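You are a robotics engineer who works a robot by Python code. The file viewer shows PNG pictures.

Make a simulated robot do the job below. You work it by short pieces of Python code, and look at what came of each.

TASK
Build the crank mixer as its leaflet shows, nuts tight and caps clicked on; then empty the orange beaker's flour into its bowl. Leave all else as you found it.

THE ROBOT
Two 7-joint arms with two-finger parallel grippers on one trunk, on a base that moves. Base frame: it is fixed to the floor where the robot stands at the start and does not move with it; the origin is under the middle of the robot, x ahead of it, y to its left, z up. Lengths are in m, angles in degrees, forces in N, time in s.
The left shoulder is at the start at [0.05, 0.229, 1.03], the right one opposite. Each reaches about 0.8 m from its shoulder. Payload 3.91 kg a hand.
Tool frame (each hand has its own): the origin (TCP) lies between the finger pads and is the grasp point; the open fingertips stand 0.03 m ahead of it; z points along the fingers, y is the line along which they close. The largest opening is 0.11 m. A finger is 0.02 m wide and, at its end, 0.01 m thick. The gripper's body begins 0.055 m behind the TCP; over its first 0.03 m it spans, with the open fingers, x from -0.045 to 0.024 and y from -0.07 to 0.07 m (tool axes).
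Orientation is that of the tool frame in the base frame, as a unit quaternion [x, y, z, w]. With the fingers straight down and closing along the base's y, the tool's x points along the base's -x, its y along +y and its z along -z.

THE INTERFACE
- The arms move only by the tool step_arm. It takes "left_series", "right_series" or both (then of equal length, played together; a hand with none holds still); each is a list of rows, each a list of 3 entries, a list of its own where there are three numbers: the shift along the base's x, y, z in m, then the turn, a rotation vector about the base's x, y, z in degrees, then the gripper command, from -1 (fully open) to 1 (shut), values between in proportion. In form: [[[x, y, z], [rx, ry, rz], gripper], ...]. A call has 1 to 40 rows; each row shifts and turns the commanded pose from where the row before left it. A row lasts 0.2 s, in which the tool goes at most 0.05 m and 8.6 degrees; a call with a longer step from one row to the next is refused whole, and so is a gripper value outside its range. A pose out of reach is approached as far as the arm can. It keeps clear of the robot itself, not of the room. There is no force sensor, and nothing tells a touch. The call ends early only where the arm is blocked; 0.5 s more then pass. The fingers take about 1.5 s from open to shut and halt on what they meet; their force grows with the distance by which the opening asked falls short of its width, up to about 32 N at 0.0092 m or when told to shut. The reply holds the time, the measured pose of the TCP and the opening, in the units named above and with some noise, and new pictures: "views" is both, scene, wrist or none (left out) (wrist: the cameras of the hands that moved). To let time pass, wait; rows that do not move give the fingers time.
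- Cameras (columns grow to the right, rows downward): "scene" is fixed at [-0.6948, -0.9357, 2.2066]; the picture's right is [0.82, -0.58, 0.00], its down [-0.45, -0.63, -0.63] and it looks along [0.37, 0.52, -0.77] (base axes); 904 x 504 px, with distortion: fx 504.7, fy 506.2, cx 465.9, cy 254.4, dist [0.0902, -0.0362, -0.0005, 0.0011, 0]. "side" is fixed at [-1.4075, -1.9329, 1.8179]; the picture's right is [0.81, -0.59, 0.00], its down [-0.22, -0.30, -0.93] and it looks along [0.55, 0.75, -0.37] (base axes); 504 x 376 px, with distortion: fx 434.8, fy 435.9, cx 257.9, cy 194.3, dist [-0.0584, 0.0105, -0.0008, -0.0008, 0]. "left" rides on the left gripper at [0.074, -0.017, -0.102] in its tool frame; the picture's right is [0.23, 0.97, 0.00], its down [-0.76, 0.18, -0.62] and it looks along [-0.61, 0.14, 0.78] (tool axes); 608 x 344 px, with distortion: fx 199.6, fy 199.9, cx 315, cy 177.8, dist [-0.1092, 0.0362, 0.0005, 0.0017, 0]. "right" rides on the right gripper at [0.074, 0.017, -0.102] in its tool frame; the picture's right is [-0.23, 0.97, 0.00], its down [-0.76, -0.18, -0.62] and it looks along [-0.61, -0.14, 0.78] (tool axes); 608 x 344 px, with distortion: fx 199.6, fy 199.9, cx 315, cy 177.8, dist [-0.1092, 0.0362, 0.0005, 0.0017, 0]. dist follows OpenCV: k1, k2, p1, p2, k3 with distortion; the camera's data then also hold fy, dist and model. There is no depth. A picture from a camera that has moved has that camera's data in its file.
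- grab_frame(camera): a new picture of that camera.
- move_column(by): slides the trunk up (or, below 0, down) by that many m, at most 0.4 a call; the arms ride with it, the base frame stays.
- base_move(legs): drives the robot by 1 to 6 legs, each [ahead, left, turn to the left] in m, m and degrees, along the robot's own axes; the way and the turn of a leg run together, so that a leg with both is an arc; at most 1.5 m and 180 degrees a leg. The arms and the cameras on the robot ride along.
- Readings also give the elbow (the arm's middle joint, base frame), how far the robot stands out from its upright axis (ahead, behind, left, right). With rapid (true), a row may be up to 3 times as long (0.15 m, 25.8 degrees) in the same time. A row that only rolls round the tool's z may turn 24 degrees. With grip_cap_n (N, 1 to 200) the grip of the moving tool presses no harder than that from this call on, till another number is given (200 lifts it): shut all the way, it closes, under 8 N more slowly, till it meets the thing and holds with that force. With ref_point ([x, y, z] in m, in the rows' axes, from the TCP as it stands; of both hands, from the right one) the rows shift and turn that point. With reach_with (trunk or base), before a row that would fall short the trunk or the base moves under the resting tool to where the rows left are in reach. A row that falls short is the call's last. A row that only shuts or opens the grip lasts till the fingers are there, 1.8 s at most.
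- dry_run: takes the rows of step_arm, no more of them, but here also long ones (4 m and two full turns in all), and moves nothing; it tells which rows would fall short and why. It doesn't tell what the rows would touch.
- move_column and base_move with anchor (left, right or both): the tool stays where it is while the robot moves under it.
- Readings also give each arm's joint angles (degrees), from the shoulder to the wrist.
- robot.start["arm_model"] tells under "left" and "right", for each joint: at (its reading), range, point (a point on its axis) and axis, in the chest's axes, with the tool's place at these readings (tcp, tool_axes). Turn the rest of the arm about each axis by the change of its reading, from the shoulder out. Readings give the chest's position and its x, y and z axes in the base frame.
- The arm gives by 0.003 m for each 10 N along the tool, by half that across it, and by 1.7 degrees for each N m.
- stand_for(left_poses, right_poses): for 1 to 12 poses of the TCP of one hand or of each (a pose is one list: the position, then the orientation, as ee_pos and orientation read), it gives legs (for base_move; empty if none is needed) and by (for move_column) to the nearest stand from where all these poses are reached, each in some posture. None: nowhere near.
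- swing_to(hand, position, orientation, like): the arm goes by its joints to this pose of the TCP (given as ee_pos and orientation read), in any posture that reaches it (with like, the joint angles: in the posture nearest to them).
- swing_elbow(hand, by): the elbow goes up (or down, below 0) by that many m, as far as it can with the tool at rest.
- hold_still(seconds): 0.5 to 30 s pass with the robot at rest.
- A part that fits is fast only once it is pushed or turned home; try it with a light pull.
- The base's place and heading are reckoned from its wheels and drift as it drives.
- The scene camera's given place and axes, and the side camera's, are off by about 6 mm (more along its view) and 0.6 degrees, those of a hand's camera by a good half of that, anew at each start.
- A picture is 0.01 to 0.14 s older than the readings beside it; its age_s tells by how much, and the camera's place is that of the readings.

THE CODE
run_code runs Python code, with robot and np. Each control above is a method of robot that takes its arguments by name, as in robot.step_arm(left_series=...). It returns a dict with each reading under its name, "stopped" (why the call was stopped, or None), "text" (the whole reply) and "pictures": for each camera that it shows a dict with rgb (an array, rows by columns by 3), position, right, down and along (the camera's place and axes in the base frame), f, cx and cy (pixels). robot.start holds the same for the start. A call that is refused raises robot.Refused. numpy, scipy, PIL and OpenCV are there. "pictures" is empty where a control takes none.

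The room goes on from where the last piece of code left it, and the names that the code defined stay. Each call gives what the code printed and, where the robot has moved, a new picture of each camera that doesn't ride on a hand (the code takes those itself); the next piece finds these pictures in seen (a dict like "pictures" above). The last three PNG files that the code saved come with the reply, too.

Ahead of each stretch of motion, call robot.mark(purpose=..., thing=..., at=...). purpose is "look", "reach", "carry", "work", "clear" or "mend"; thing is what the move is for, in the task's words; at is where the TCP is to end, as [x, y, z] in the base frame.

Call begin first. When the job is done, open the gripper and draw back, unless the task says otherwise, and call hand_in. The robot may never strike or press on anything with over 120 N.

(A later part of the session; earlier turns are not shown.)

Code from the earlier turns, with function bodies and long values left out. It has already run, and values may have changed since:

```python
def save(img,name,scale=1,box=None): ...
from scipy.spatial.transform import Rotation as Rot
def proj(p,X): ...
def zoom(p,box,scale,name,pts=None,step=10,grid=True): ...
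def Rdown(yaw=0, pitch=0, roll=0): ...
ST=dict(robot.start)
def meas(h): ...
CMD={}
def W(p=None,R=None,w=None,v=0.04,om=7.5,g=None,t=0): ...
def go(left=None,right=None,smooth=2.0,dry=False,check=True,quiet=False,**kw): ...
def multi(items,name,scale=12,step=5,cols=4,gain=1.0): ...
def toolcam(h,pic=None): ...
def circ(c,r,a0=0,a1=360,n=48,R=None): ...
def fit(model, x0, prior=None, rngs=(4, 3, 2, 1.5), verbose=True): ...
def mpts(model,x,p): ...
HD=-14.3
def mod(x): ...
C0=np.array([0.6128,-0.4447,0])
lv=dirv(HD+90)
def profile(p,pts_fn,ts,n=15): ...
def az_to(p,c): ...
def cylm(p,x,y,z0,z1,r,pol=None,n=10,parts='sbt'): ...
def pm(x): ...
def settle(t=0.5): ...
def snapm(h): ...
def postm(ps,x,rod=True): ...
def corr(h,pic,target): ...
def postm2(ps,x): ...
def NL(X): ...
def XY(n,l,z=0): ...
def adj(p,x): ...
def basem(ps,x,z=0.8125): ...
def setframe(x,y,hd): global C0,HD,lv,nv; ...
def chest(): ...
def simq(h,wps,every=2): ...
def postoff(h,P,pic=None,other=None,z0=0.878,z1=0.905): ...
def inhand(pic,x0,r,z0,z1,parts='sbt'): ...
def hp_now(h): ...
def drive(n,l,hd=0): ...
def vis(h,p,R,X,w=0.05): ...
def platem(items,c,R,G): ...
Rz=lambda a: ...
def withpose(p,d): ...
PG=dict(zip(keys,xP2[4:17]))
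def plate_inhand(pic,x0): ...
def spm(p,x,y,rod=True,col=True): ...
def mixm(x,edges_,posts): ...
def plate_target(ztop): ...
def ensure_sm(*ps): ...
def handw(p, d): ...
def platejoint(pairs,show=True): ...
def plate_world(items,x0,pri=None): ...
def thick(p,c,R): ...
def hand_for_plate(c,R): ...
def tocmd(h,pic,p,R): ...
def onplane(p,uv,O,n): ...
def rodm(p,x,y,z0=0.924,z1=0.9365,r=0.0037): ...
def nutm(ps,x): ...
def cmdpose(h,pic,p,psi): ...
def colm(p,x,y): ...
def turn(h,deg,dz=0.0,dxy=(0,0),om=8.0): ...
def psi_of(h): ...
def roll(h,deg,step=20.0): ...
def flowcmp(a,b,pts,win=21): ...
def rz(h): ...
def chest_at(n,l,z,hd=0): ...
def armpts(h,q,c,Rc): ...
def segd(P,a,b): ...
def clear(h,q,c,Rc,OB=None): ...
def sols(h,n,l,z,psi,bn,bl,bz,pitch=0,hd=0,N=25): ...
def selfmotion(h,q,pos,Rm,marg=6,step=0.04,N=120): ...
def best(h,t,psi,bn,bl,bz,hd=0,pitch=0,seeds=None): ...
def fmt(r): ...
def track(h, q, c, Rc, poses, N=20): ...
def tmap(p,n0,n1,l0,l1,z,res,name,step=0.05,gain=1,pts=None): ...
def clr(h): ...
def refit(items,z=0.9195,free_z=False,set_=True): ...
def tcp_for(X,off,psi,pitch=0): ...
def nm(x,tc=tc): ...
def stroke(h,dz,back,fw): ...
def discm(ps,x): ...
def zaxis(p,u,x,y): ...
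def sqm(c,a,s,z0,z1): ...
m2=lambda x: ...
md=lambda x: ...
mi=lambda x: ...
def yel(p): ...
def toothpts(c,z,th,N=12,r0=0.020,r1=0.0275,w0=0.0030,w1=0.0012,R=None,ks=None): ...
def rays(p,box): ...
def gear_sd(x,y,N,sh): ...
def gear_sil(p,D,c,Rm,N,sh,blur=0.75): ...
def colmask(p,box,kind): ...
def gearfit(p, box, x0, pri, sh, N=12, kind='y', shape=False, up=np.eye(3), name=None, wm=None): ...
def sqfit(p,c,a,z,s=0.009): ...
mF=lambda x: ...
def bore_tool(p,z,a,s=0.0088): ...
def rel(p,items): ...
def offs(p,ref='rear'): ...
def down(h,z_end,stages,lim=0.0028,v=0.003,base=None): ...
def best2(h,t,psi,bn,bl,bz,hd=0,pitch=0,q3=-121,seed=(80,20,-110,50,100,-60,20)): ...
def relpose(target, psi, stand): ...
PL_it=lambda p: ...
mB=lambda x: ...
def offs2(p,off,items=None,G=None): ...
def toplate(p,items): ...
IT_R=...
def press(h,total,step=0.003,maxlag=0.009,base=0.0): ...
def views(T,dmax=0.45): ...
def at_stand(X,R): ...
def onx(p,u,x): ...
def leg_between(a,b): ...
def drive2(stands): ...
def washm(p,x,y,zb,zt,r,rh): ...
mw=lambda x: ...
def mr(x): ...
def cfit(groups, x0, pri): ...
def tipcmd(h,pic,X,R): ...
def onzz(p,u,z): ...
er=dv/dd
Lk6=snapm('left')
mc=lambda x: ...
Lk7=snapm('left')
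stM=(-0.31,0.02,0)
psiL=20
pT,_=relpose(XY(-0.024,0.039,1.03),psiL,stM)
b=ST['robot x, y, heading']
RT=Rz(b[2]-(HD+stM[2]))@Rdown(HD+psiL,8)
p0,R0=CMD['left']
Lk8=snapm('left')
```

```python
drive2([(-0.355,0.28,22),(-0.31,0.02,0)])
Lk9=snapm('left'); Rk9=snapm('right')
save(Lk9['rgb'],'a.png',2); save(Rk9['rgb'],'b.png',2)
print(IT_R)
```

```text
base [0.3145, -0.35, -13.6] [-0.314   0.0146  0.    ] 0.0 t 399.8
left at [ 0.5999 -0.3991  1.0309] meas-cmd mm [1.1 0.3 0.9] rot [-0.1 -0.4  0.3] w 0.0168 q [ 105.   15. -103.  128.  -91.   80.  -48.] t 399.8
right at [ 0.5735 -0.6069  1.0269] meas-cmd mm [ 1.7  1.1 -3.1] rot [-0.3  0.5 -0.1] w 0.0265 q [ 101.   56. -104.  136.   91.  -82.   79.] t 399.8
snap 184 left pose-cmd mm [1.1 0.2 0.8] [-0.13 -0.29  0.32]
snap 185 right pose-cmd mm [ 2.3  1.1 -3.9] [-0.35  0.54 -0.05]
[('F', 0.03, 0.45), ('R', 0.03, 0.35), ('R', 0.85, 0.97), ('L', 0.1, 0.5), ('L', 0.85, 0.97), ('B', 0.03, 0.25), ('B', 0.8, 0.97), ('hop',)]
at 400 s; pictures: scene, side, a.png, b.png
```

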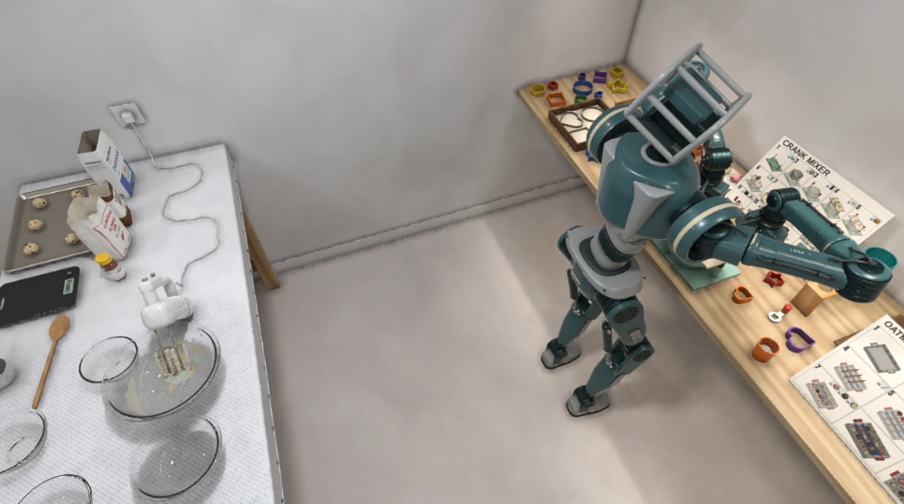

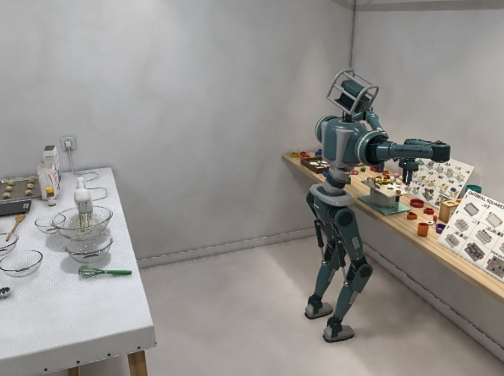

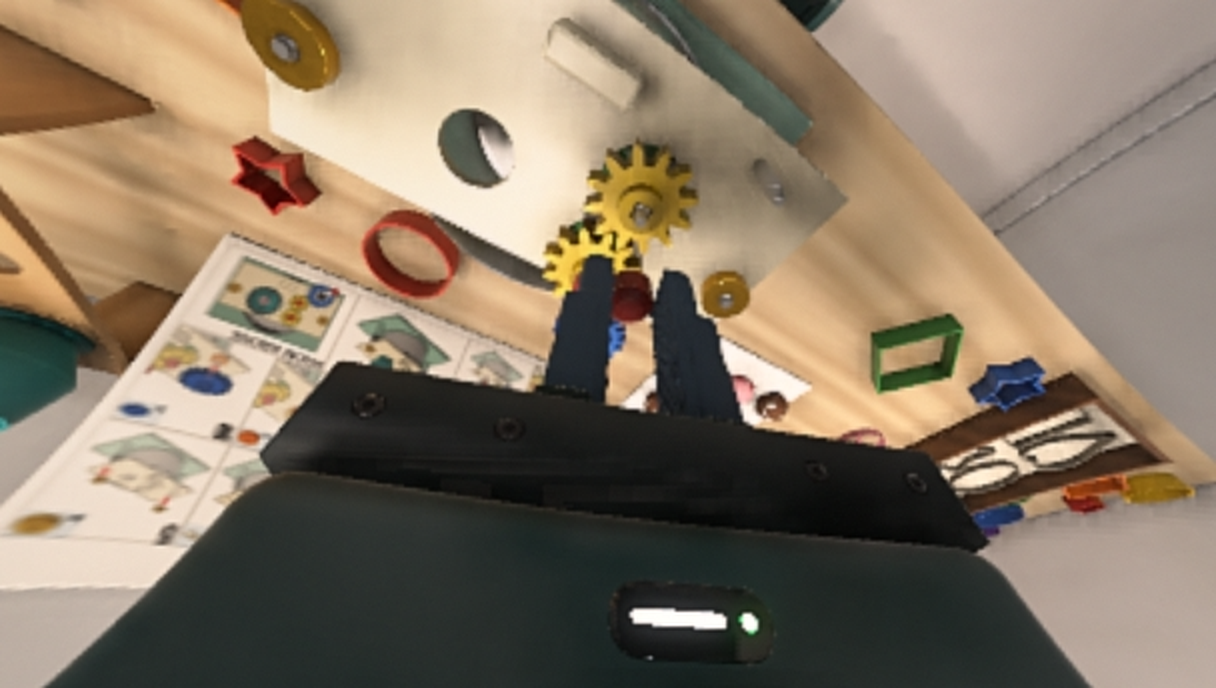

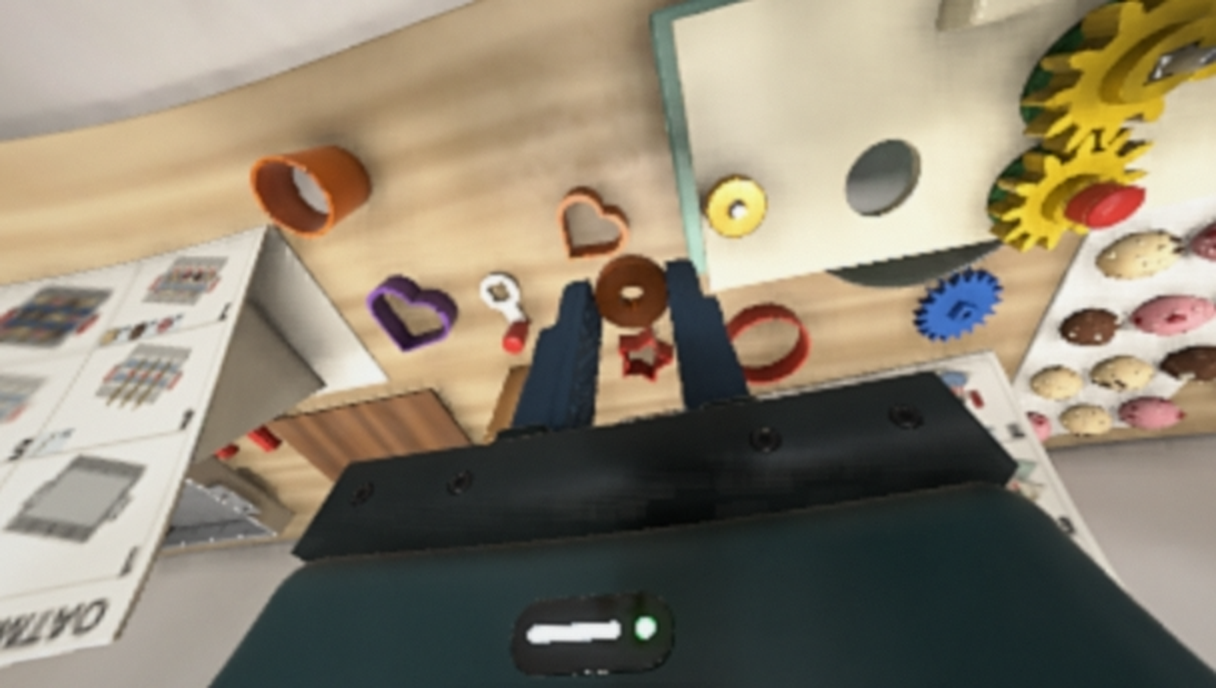

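```python
itL=lambda p:[(p,'F',0.55,0.97),(p,'L',0.03,0.45),(p,'B',0.03,0.42),(p,'R',0.85,0.97),(p,'hop')]
itR=lambda p:[(p,'R',0.03,0.5),(p,'R',0.85,0.97),(p,'B',0.03,0.45),(p,'hop')]
m0=lambda x:platem(itL(Lk9)+itR(Rk9),np.array([x[0],x[1],x[3]]),Rz(x[2]),PG)
x0=[C0[0],C0[1],HD,0.9187]
zoom(Lk9,(110,0,450,180),4,'a.png',mpts(m0,x0,Lk9),step=20)
zoom(Rk9,(300,0,608,180),4,'b.png',mpts(m0,x0,Rk9),step=20)
```

```text
at 400 s; pictures: a.png, b.png
```

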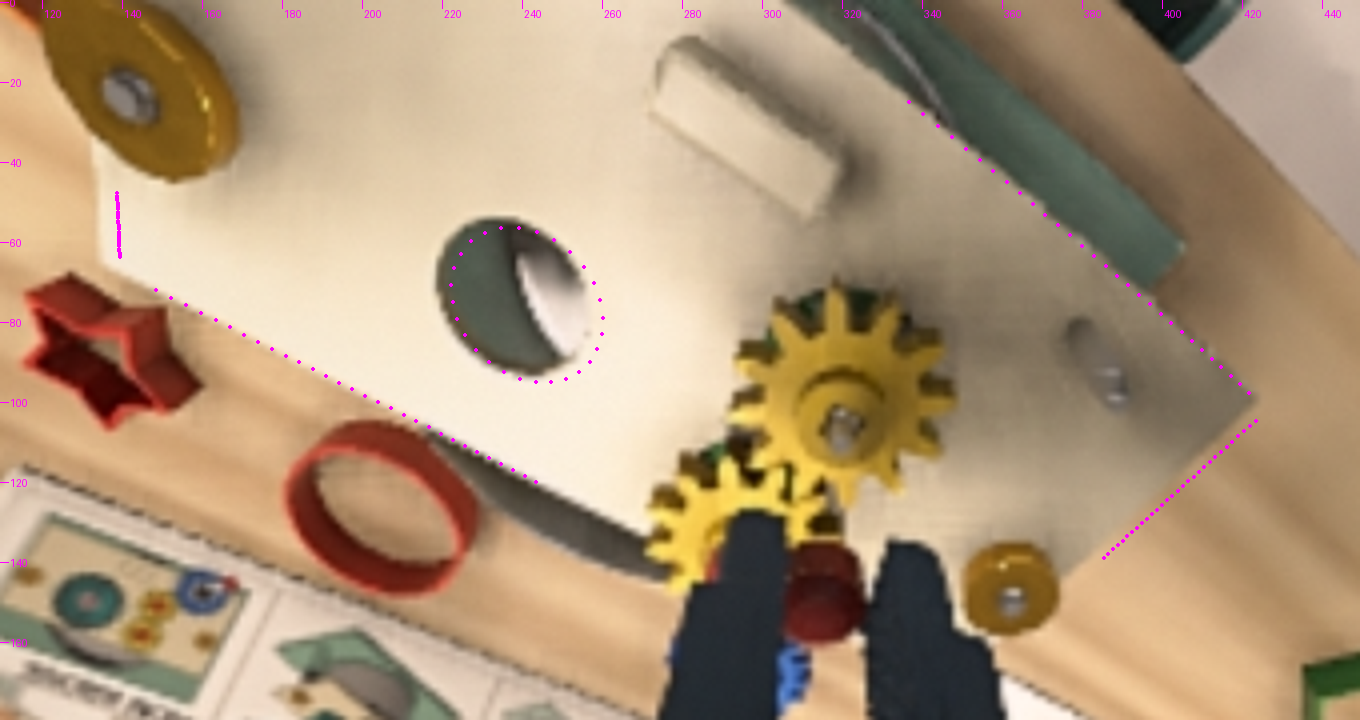

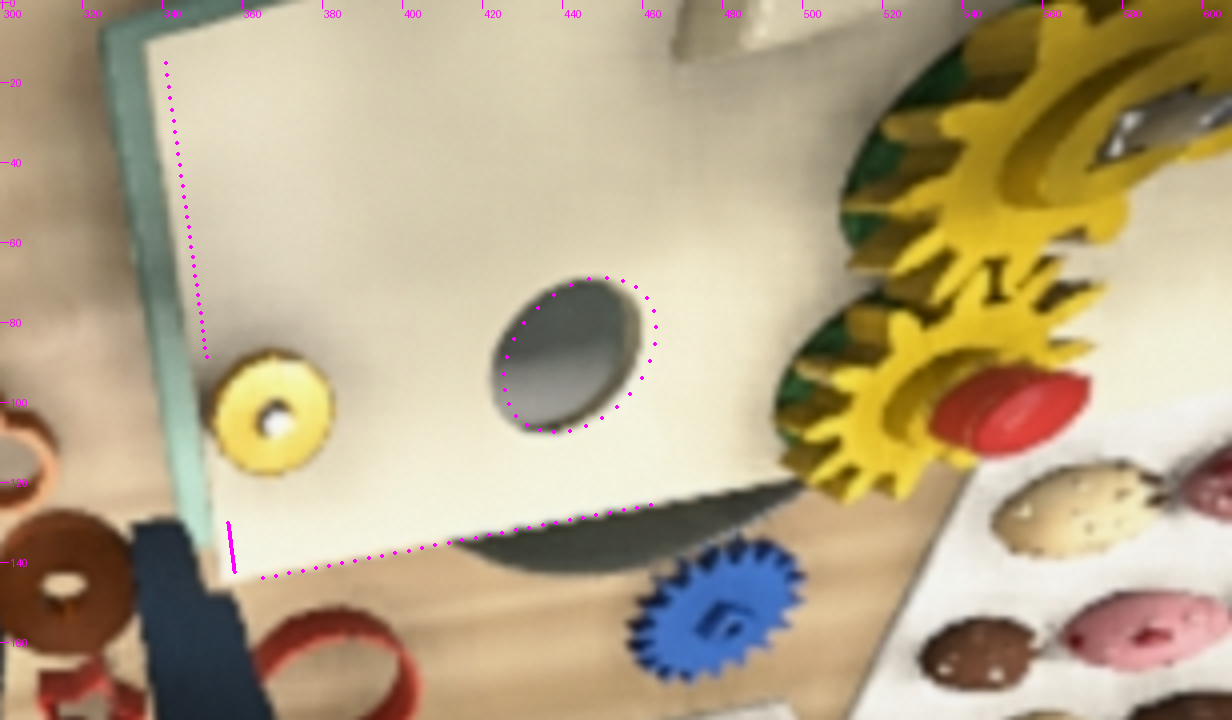

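```python
setframe(C0[0]-0.004*lv[0],C0[1]-0.004*lv[1],HD)
xr,mr=refit(itR(Rk9),free_z=True,set_=False)
xl,ml=refit(itL(Lk9),free_z=True,set_=True)
print(C0,HD)
# cap in the hand: axis tilted 8 deg about tool y
Rt8=Rdown(0,8).T@Rdown(0,0)   # level frame in tool
ax=Rdown(0,8).T@np.array([0,0,1.0]); print('up in tool',ax)
def capm(tc,x,r=0.0087,h=0.0105):
    # x: bottom centre (tool), tilt about y (deg), tilt about x
    Rc=Rot.from_rotvec(np.radians([x[4],x[3],0])).as_matrix()@Rdown(0,8).T@Rz(0)
    c=np.array(x[:3]); up=Rc[:,2]
    v=Rc.T@(np.array(tc['position'])-c); a=np.degrees(np.arctan2(v[1],v[0]))
    return [(tc,circ(c,r,a-55,a+55,14,R=Rc)),(tc,circ(c+h*up,r,a-60,a+60,14,R=Rc)),(tc,circ(c+h*up,r,a+125,a+235,14,R=Rc))]
tc=toolcam('left',Lk8)
mc=lambda x:capm(tc,x)
xc=fit(mc,[-0.004,0,0.0335,0,0],[.003,.002,.0007,3,0.5],(3,2,1.5,1.2))
zoom(Lk8,(290,120,340,170),18,'a.png',mpts(mc,xc,tc),step=5)
```

```text
fit [  0.6147  -0.4419 -13.7461   0.9193] sd mm [ 0.18  0.09 95.02  0.32] n 101 med px 0.13
shift NL mm [-0.6  0. ] hd -0.11 z 0.9193
fit [  0.6148  -0.4419 -13.3479   0.9192] sd mm [ 0.07  0.07 46.95  0.11] n 145 med px 0.13
shift NL mm [-0.5  0. ] hd 0.29 z 0.9192
[ 0.6148 -0.4419  0.    ] -13.347863222984133
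up in tool [-0.1392  0.     -0.9903]
fit [-0.0033 -0.0003  0.0346  1.9386  0.1449] sd mm [  0.37   0.17   0.58 852.48 472.96] n 42 med px 0.22
at 400 s; pictures: a.png
```

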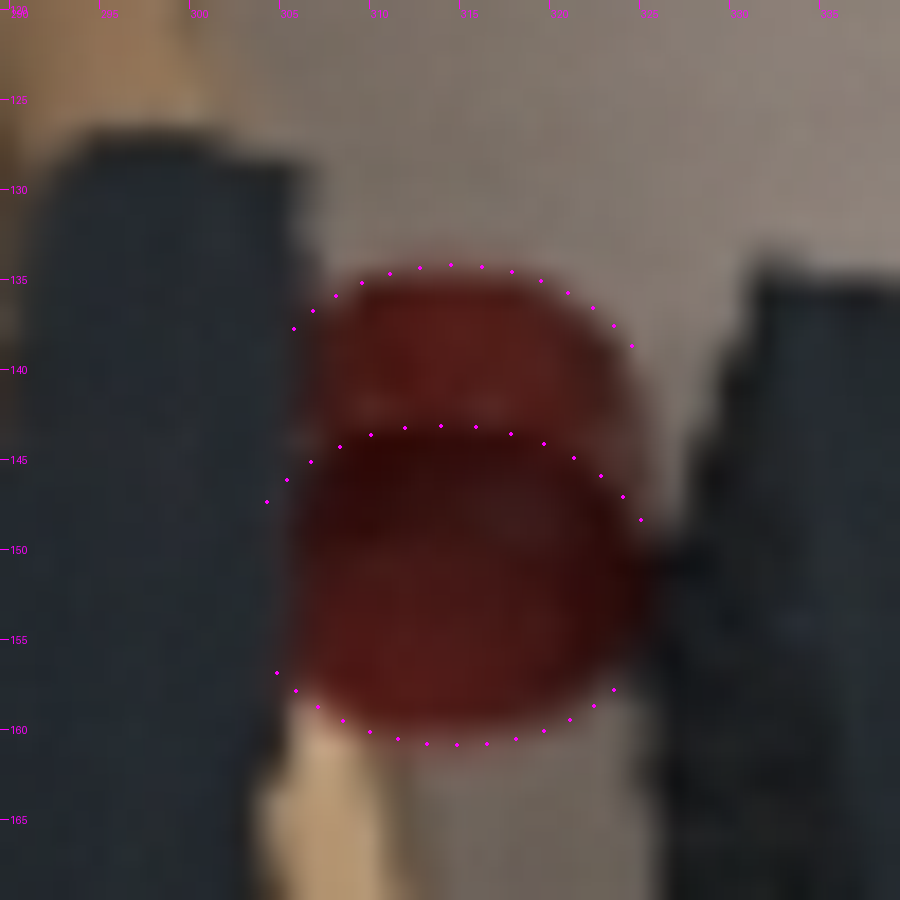

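```python
GO=np.array([-0.0034,-0.0002,0.0348])
HB=None
S=XY(-0.024,0.0395,0.9565)
zoom(Lk9,(300,85,340,125),22,'a.png',np.vstack([proj(Lk9,circ(S,0.0025,n=16)),proj(Lk9,circ(np.r_[S[:2],0.947],0.011,n=32))]),step=5)
```

```text
at 400 s; pictures: a.png
```

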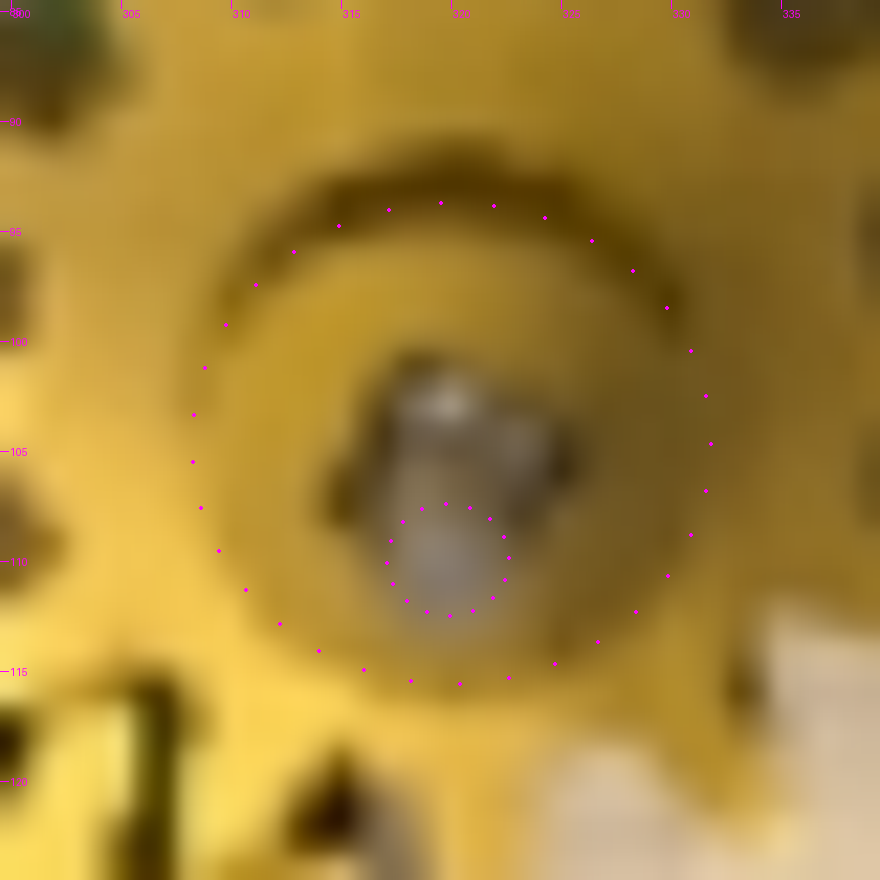

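```python
SF=np.array([-0.024,0.0395,0])
pt=tcp_for(XY(-0.024,0.0395,0.963),GO,psiL,8)
pc,Rc_=tocmd('left',Lk9,pt,Rdown(HD+psiL,8))
robot.mark(purpose='carry',thing='second red cap',at=[float(v) for v in pt])
go(left=[W(pc+[0,0,0.01],Rc_,v=0.02),W(pc,v=0.006)],smooth=1.5)
Lk10=snapm('left')
it10=lambda p:[(p,'F',0.6,0.97),(p,'L',0.03,0.4),(p,'B',0.1,0.42),(p,'hop')]
m0=lambda x:platem(it10(Lk10),np.array([x[0],x[1],x[3]]),Rz(x[2]),PG)
zoom(Lk10,(80,0,480,200),3.4,'a.png',mpts(m0,[C0[0],C0[1],HD,0.9192],Lk10),step=20)
d=offs2(Lk10,SF,it10(Lk10))
zoom(Lk10,(290,110,345,170),16,'b.png',np.vstack([proj(Lk10,circ(XY(-0.024,0.0395,0.9565),0.0025,n=16)),proj(Lk10,circ(XY(-0.024,0.0395,0.947),0.0105,n=32))]),step=5)
```

```text
left at [ 0.5934 -0.3977  0.9945] meas-cmd mm [ 2.1  1.2 -1.6] rot [-0.1 -0.4 -0. ] w 0.0168 q [ 101.   13. -108.  128.  -97.   77.  -45.] t 401.7
snap 186 left pose-cmd mm [ 2.   0.7 -1.4] [-0.2  -0.46  0.03]
fit [  0.6143  -0.441  -13.1745   0.9188] sd mm [ 0.09  0.1  52.17  0.13] n 117 med px 0.13
shift NL mm [-0.7  0.8] hd 0.17 z 0.9188
part-target mm n,l 1.7 -0.0 z 0.9608
at 402 s; pictures: scene, side, a.png, b.png
```

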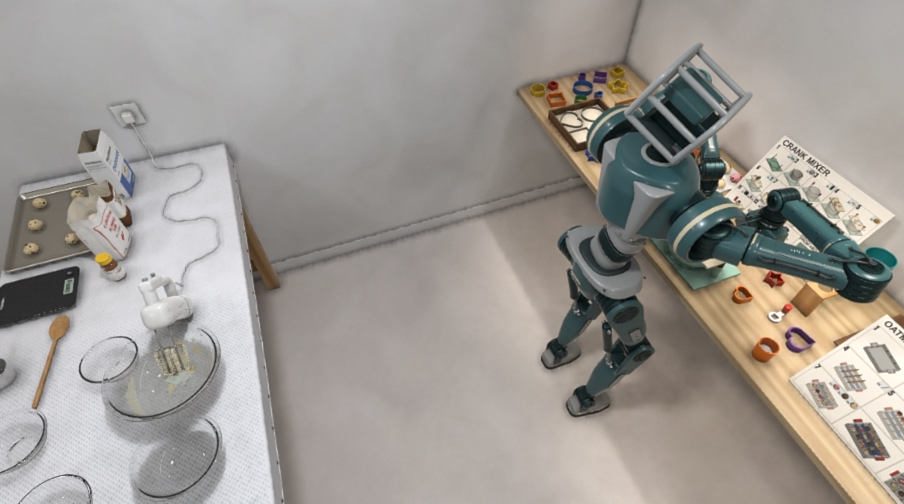

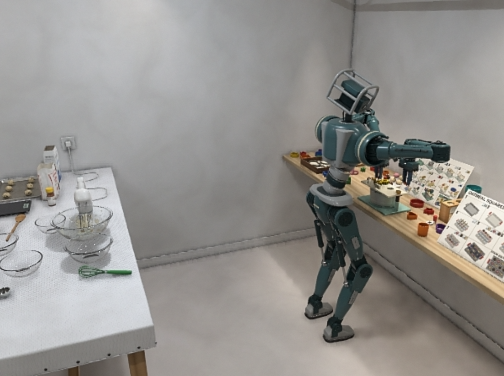

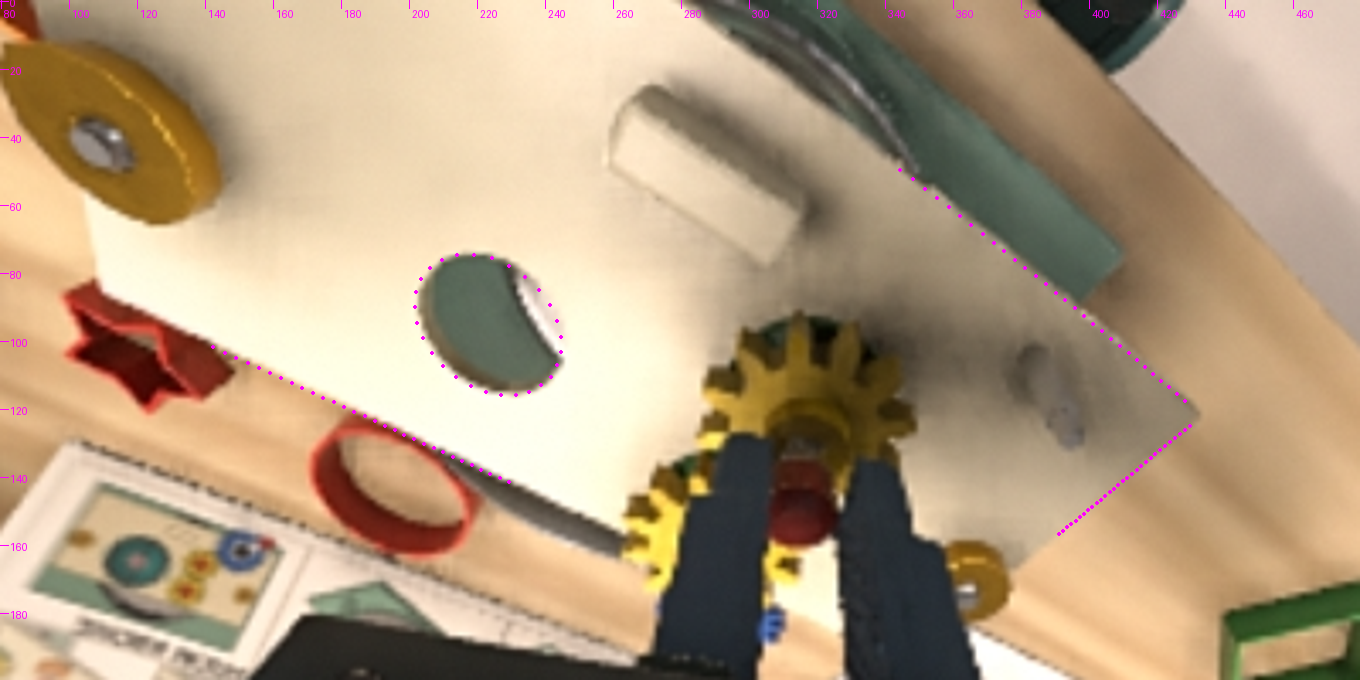

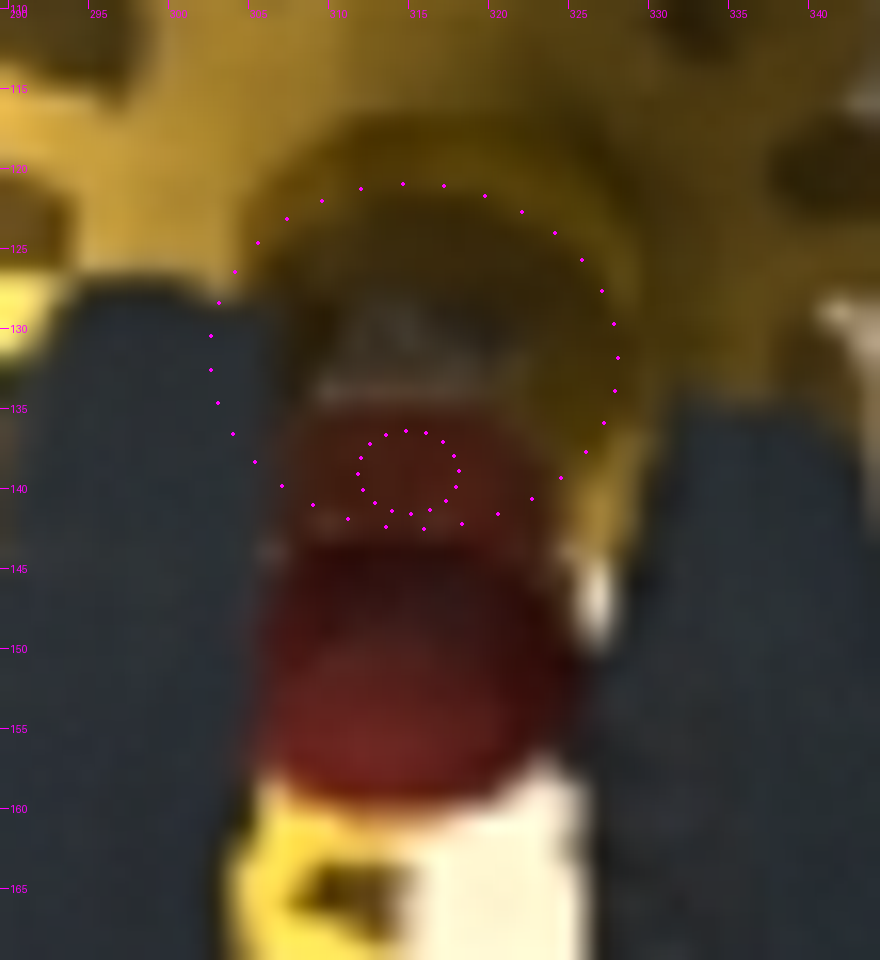

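```python
p,R=CMD['left']
go(left=[W(p-np.r_[d[:2],0]+[0,0,-0.002],t=2)],smooth=1)
Lk11=snapm('left'); d=offs2(Lk11,SF,it10(Lk11))
```

```text
left at [ 0.5909 -0.3979  0.9951] meas-cmd mm [1.3 0.6 1. ] rot [-0.1 -0.6 -0.1] w 0.0168 q [ 101.   13. -108.  128.  -97.   78.  -44.] t 402.5
snap 187 left pose-cmd mm [ 1.3 -0.   0.7] [-0.16 -0.54 -0.03]
fit [  0.6141  -0.4419 -13.208    0.9197] sd mm [ 0.1   0.1  52.63  0.13] n 117 med px 0.13
shift NL mm [-0.7 -0.1] hd 0.14 z 0.9197
part-target mm n,l -0.5 -0.0 z 0.9609
at 403 s; pictures: scene, side
```

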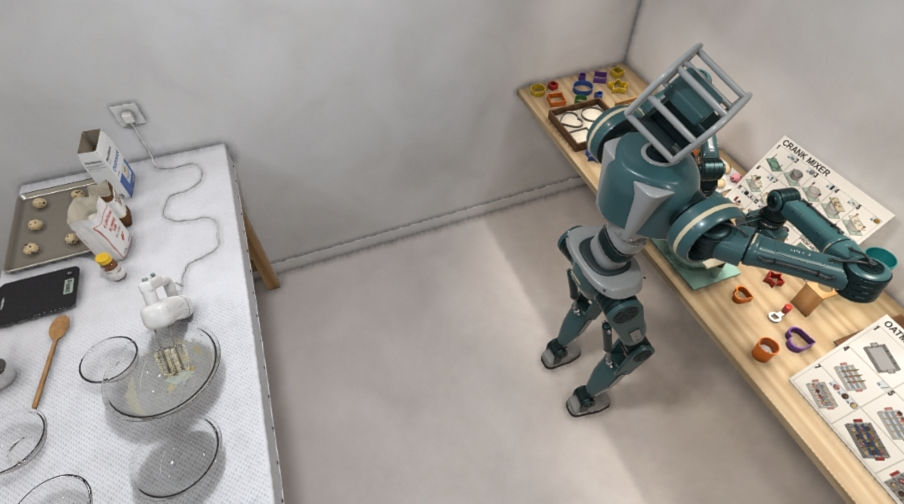

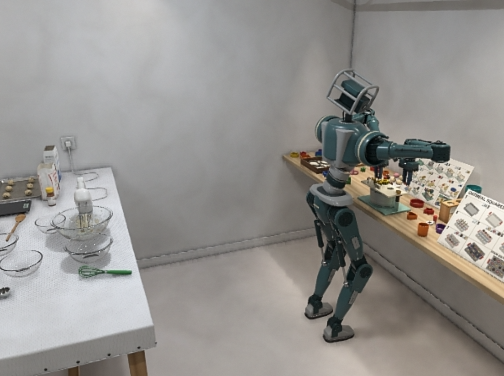

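```python
p,R=CMD['left']
robot.mark(purpose='work',thing='second red cap',at=[float(v) for v in p+[0,0,-0.01]])
go(left=[W(p-0.6*np.r_[d[:2],0]+[0,0,-0.003],t=1.5)],smooth=1)
Lk12=snapm('left'); d=offs2(Lk12,SF,it10(Lk12))
```

```text
left at [ 0.5913 -0.3989  0.9905] meas-cmd mm [ 1.4 -0.4 -0.6] rot [-0.2 -0.5 -0. ] w 0.0168 q [ 100.   13. -108.  128.  -98.   77.  -44.] t 403.4
snap 188 left pose-cmd mm [ 1.6 -0.1  0.6] [-0.24 -0.48  0.02]
fit [  0.6148  -0.4421 -13.2561   0.9187] sd mm [ 0.1   0.1  56.81  0.13] n 116 med px 0.15
shift NL mm [ 0.  -0.1] hd 0.09 z 0.9187
part-target mm n,l -0.7 -0.0 z 0.9578
at 403 s; pictures: scene, side
```

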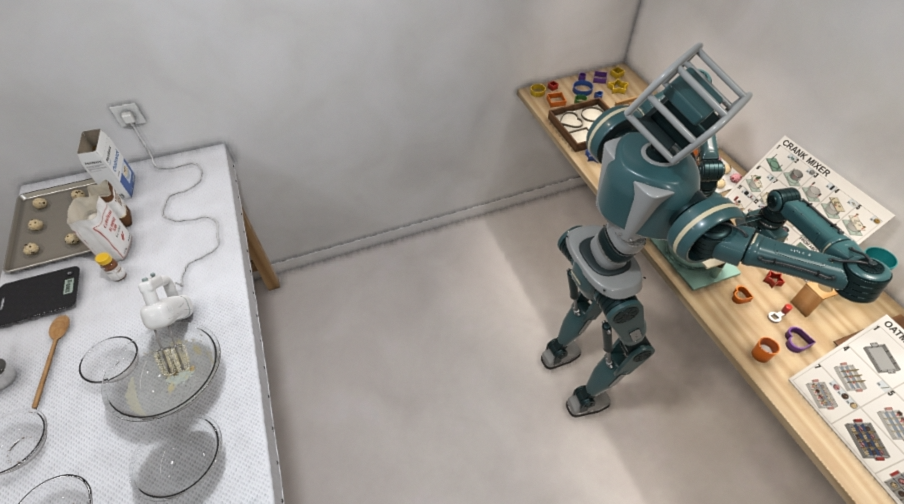

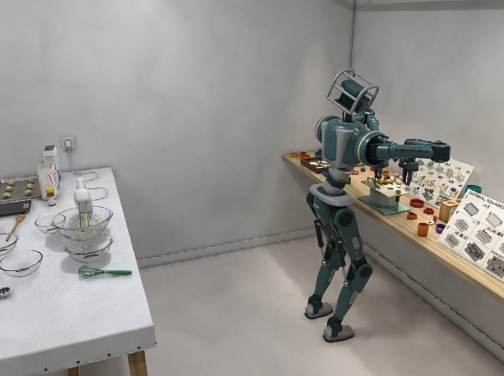

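```python
p,R=CMD['left']
go(left=[W(p-0.9*np.r_[d[:2],0]+[0,0,-0.0005],t=1),W(p-0.9*np.r_[d[:2],0]+[0,0,-0.005],t=2)],smooth=0.8)
Lk13=snapm('left'); d=offs2(Lk13,SF,it10(Lk13))
multi([(Lk12,(290,115,345,170)),(Lk13,(290,115,345,170))],'a.png',scale=12,step=5,gain=1.5)
```

```text
left at [ 0.5915 -0.3982  0.9877] meas-cmd mm [1.  0.5 1.6] rot [-0.2 -0.5 -0. ] w 0.0168 q [ 100.   12. -108.  128.  -98.   77.  -44.] t 404.5
snap 189 left pose-cmd mm [1.  0.4 1.1] [-0.22 -0.37  0.03]
fit [  0.614   -0.4412 -13.2895   0.919 ] sd mm [ 0.1   0.1  57.05  0.13] n 108 med px 0.13
shift NL mm [-0.9  0.6] hd 0.06 z 0.919
part-target mm n,l 0.1 -0.4 z 0.9533
at 405 s; pictures: scene, side, a.png
```

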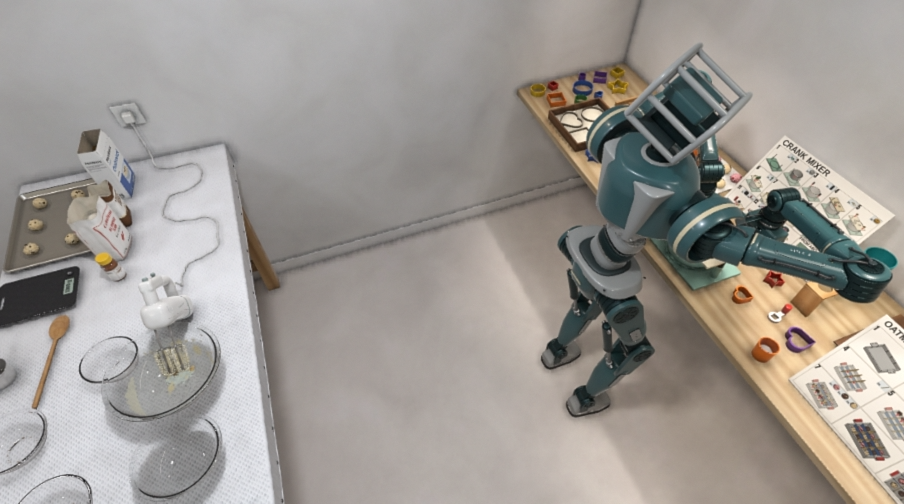

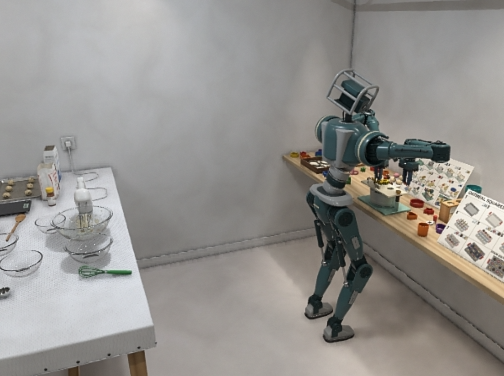

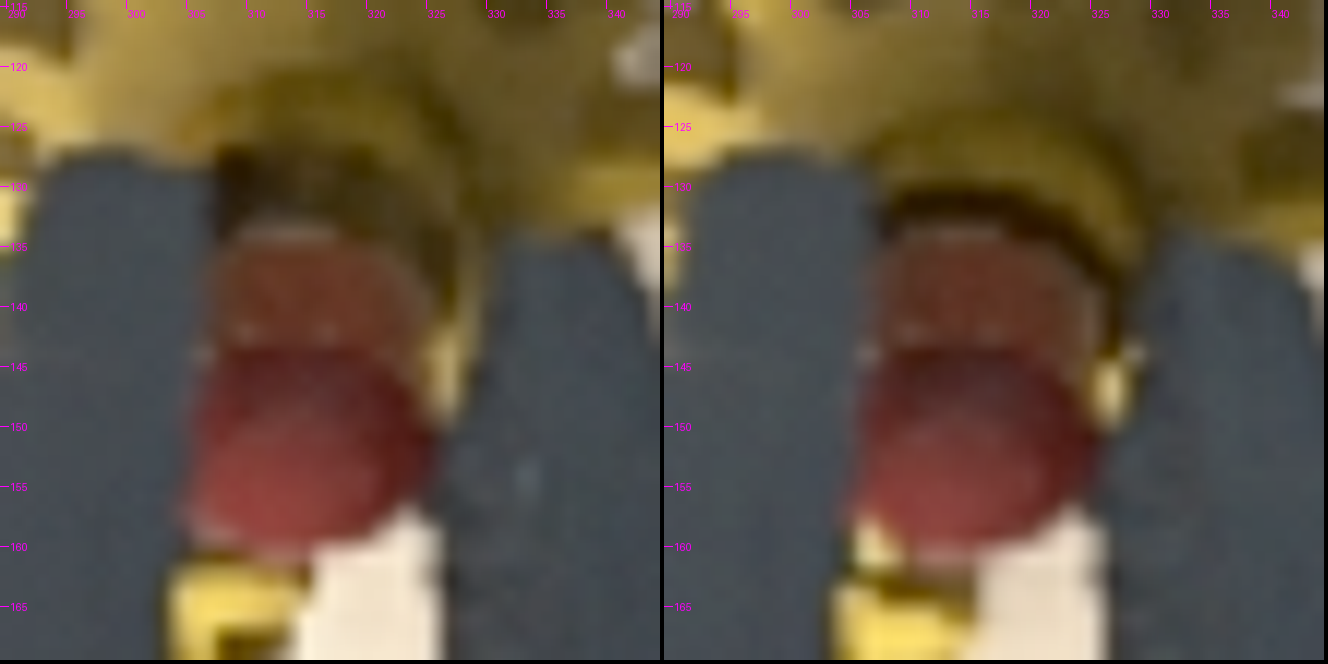

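```python
lg=press('left',0.015,step=0.003,maxlag=0.0075,base=0.0008)
Lk14=snapm('left'); d=offs2(Lk14,SF,it10(Lk14))
multi([(Lk13,(290,115,345,170)),(Lk14,(290,115,345,170))],'a.png',scale=12,step=5,gain=1.5)
```

```text
z 0.9864 lag 2.5 mm  w 0.0169
z 0.9844 lag 3.5 mm  w 0.0169
z 0.9843 lag 6.4 mm  w 0.0169
z 0.9842 lag 9.3 mm  w 0.0169
snap 190 left pose-cmd mm [ 0.2 -0.3 10.2] [-0.15 -0.82  0.31]
fit [  0.6144  -0.4418 -13.1824   0.9185] sd mm [ 0.1   0.1  52.84  0.12] n 116 med px 0.13
shift NL mm [-0.4 -0. ] hd 0.17 z 0.9185
part-target mm n,l -0.7 -0.5 z 0.9504
at 407 s; pictures: scene, side, a.png
```

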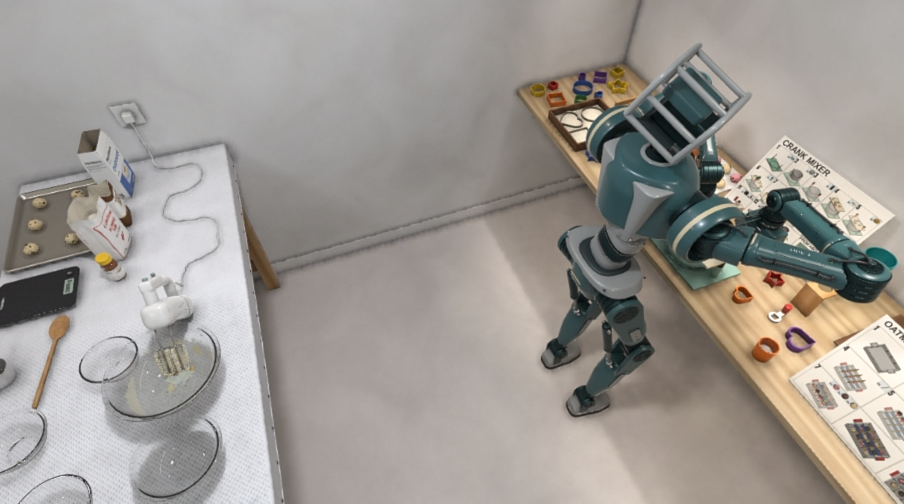

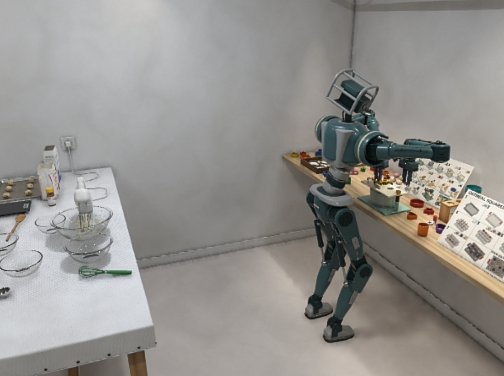

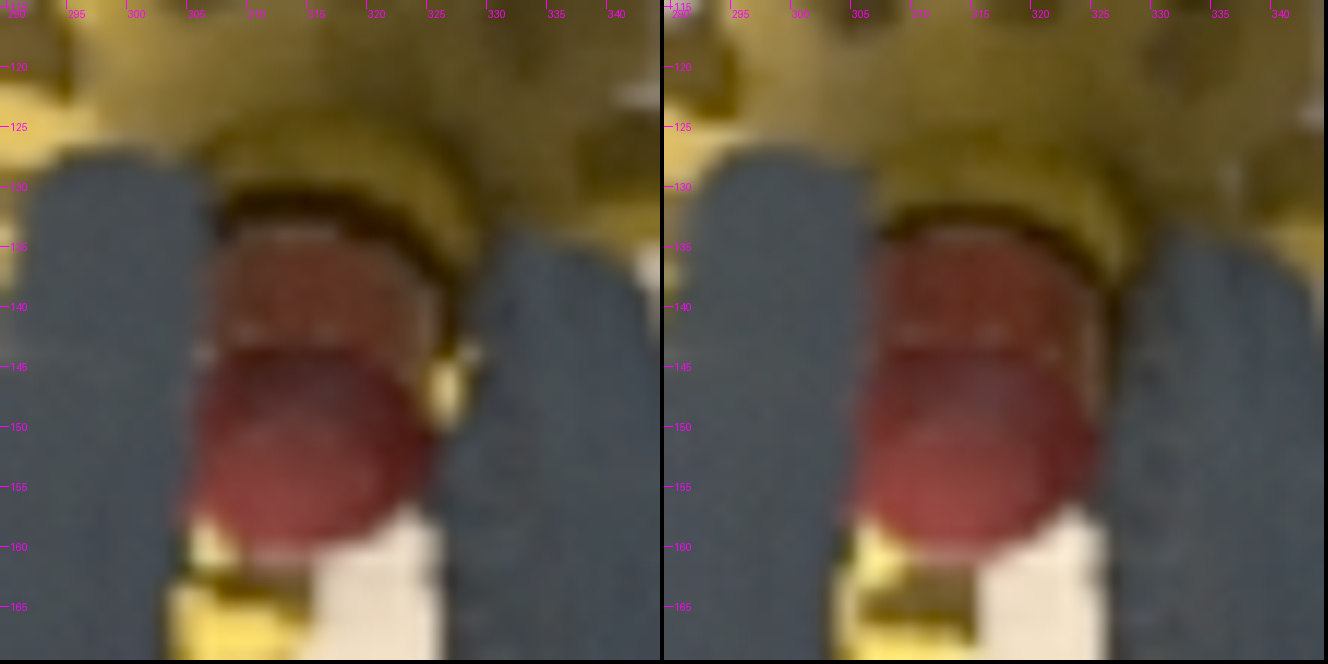

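```python
Ra=snapm('right')
p,R=CMD['left']
go(left=[W(np.r_[p[:2],0.9842+0.0045],v=0.006)],smooth=1)
Lk15=snapm('left'); Rb=snapm('right'); d=offs2(Lk15,SF,it10(Lk15))
multi([(Lk14,(275,90,355,170)),(Lk15,(275,90,355,170))],'a.png',scale=8,step=10,gain=1.5)
multi([(Ra,(480,0,608,130)),(Rb,(480,0,608,130))],'b.png',scale=5.5,step=10,gain=1.2)
```

```text
snap 191 right pose-cmd mm [ 1.3  1.1 -3.9] [-0.37  0.41  0.01]
left at [ 0.5923 -0.3984  0.9897] meas-cmd mm [1.8 0.3 1. ] rot [-0.  -0.1  0.3] w 0.0168 q [ 100.   13. -108.  128.  -98.   77.  -44.] t 408.1
snap 192 left pose-cmd mm [ 2.4 -0.7  1. ] [-0.12 -0.11  0.38]
snap 193 right pose-cmd mm [ 1.9  1.1 -2.9] [-0.35  0.43 -0.03]
fit [  0.6149  -0.4423 -13.2429   0.9192] sd mm [ 0.1   0.1  54.73  0.13] n 111 med px 0.13
shift NL mm [ 0.1 -0.3] hd 0.11 z 0.9192
part-target mm n,l 0.5 -0.1 z 0.9557
at 408 s; pictures: scene, side, a.png, b.png
```

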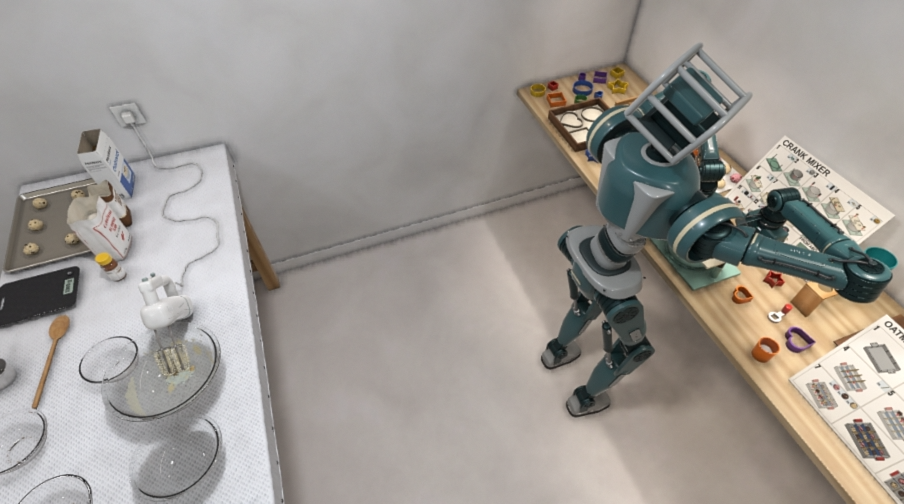

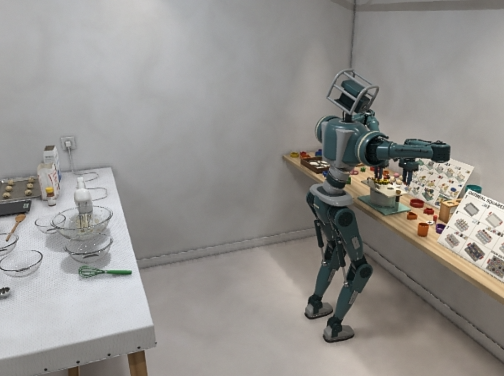

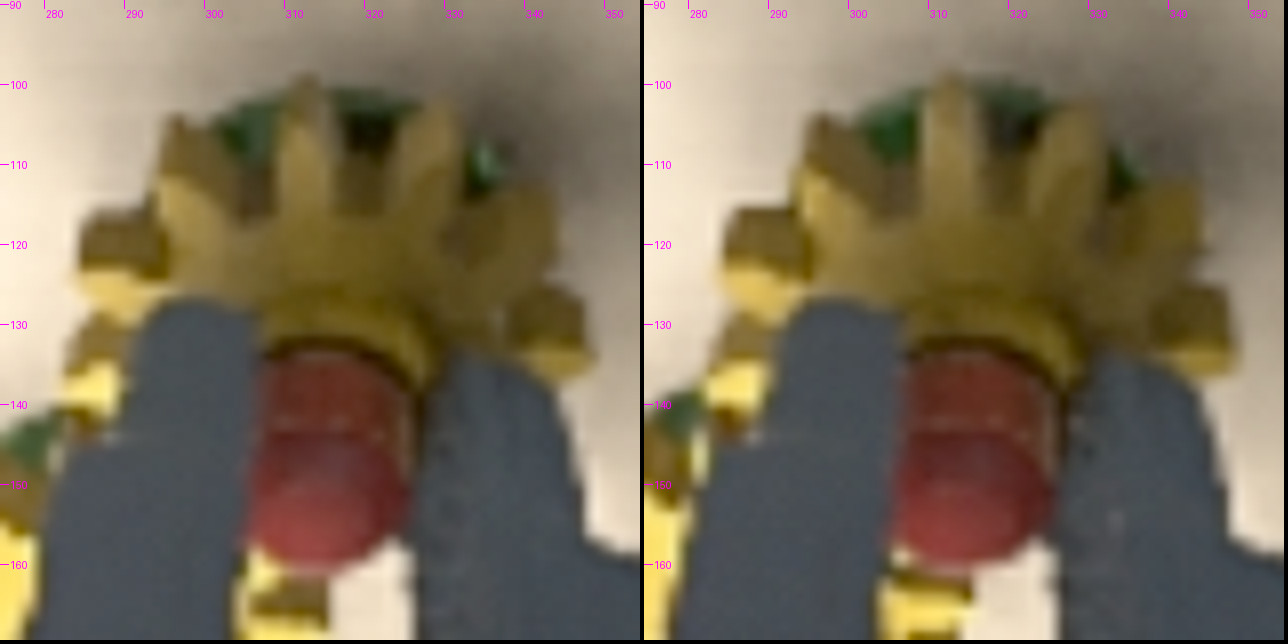

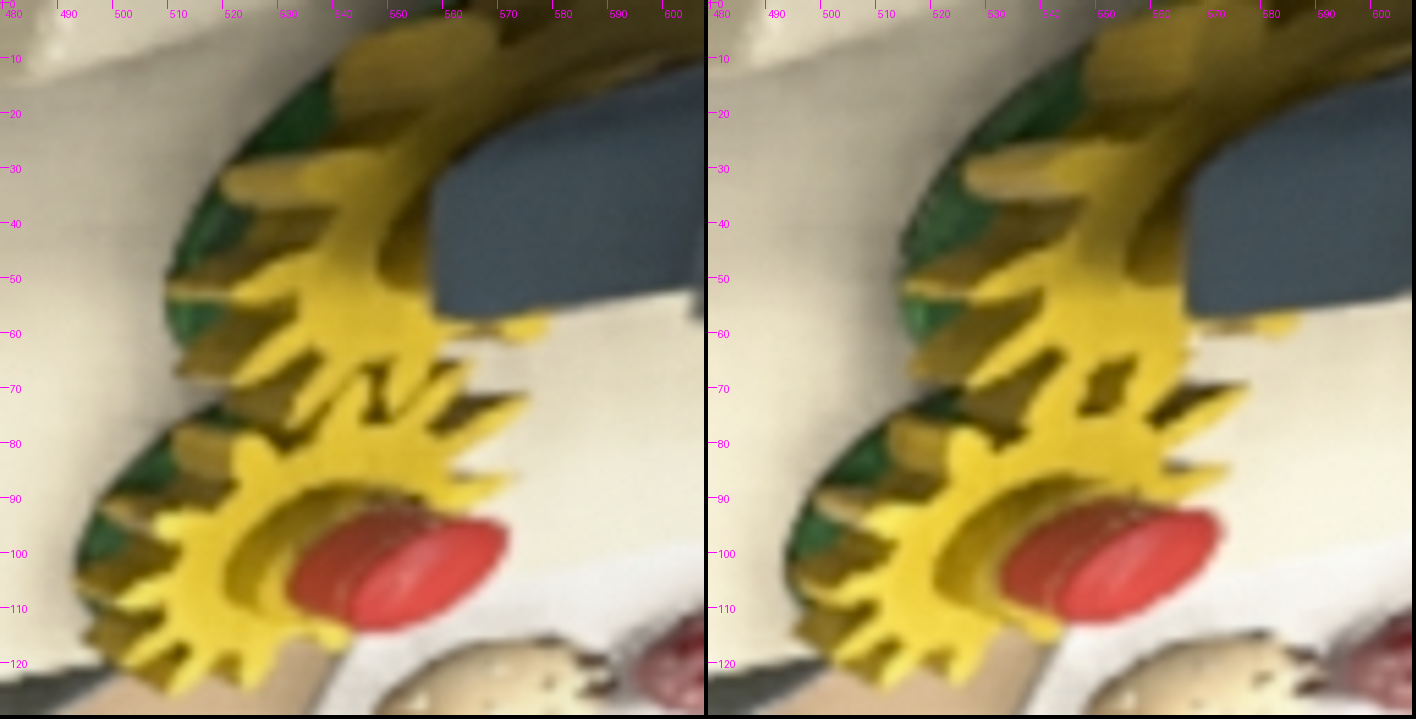

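```python
multi([(Lk9,(365,70,405,110)),(Lk10,(368,93,408,137)),(Lk15,(368,97,408,141))],'a.png',scale=12,step=5,gain=1.2)
zoom(Rb,(440,120,520,185),14,'b.png',step=10)
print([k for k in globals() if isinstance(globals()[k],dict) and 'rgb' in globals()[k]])
```

```text
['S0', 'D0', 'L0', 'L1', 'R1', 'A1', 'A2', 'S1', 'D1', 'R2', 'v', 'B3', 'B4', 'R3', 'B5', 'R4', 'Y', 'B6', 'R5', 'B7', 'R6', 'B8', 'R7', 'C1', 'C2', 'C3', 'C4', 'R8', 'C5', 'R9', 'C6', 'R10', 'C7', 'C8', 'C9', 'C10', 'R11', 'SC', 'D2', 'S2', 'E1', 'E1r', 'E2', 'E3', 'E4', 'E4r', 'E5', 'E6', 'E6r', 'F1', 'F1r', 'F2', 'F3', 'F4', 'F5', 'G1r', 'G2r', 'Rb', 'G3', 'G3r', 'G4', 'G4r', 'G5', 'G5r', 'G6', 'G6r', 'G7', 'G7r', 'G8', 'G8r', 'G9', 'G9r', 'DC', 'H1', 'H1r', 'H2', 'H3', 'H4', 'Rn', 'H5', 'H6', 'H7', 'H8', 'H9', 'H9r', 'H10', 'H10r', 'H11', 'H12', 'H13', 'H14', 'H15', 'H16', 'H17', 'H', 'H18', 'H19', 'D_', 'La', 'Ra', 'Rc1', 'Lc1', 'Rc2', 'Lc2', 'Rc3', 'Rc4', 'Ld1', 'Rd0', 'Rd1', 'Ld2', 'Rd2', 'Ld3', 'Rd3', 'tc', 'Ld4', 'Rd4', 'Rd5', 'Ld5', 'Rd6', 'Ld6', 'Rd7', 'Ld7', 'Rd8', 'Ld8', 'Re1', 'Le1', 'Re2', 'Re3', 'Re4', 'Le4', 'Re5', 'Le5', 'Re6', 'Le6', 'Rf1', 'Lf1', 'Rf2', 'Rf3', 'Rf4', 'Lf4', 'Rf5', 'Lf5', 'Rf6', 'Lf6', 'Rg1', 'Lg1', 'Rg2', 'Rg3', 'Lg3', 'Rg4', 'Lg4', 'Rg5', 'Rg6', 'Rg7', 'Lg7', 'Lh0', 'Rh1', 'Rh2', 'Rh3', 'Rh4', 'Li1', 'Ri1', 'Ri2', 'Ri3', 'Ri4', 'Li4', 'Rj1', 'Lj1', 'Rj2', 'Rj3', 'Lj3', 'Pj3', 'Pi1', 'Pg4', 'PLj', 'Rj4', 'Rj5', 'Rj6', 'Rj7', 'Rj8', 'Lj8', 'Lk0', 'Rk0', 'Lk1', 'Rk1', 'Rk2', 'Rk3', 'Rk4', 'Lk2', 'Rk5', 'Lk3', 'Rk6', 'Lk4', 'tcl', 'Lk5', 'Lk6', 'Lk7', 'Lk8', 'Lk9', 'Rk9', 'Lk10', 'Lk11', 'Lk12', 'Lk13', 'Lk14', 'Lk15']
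at 408 s; pictures: a.png, b.png
```

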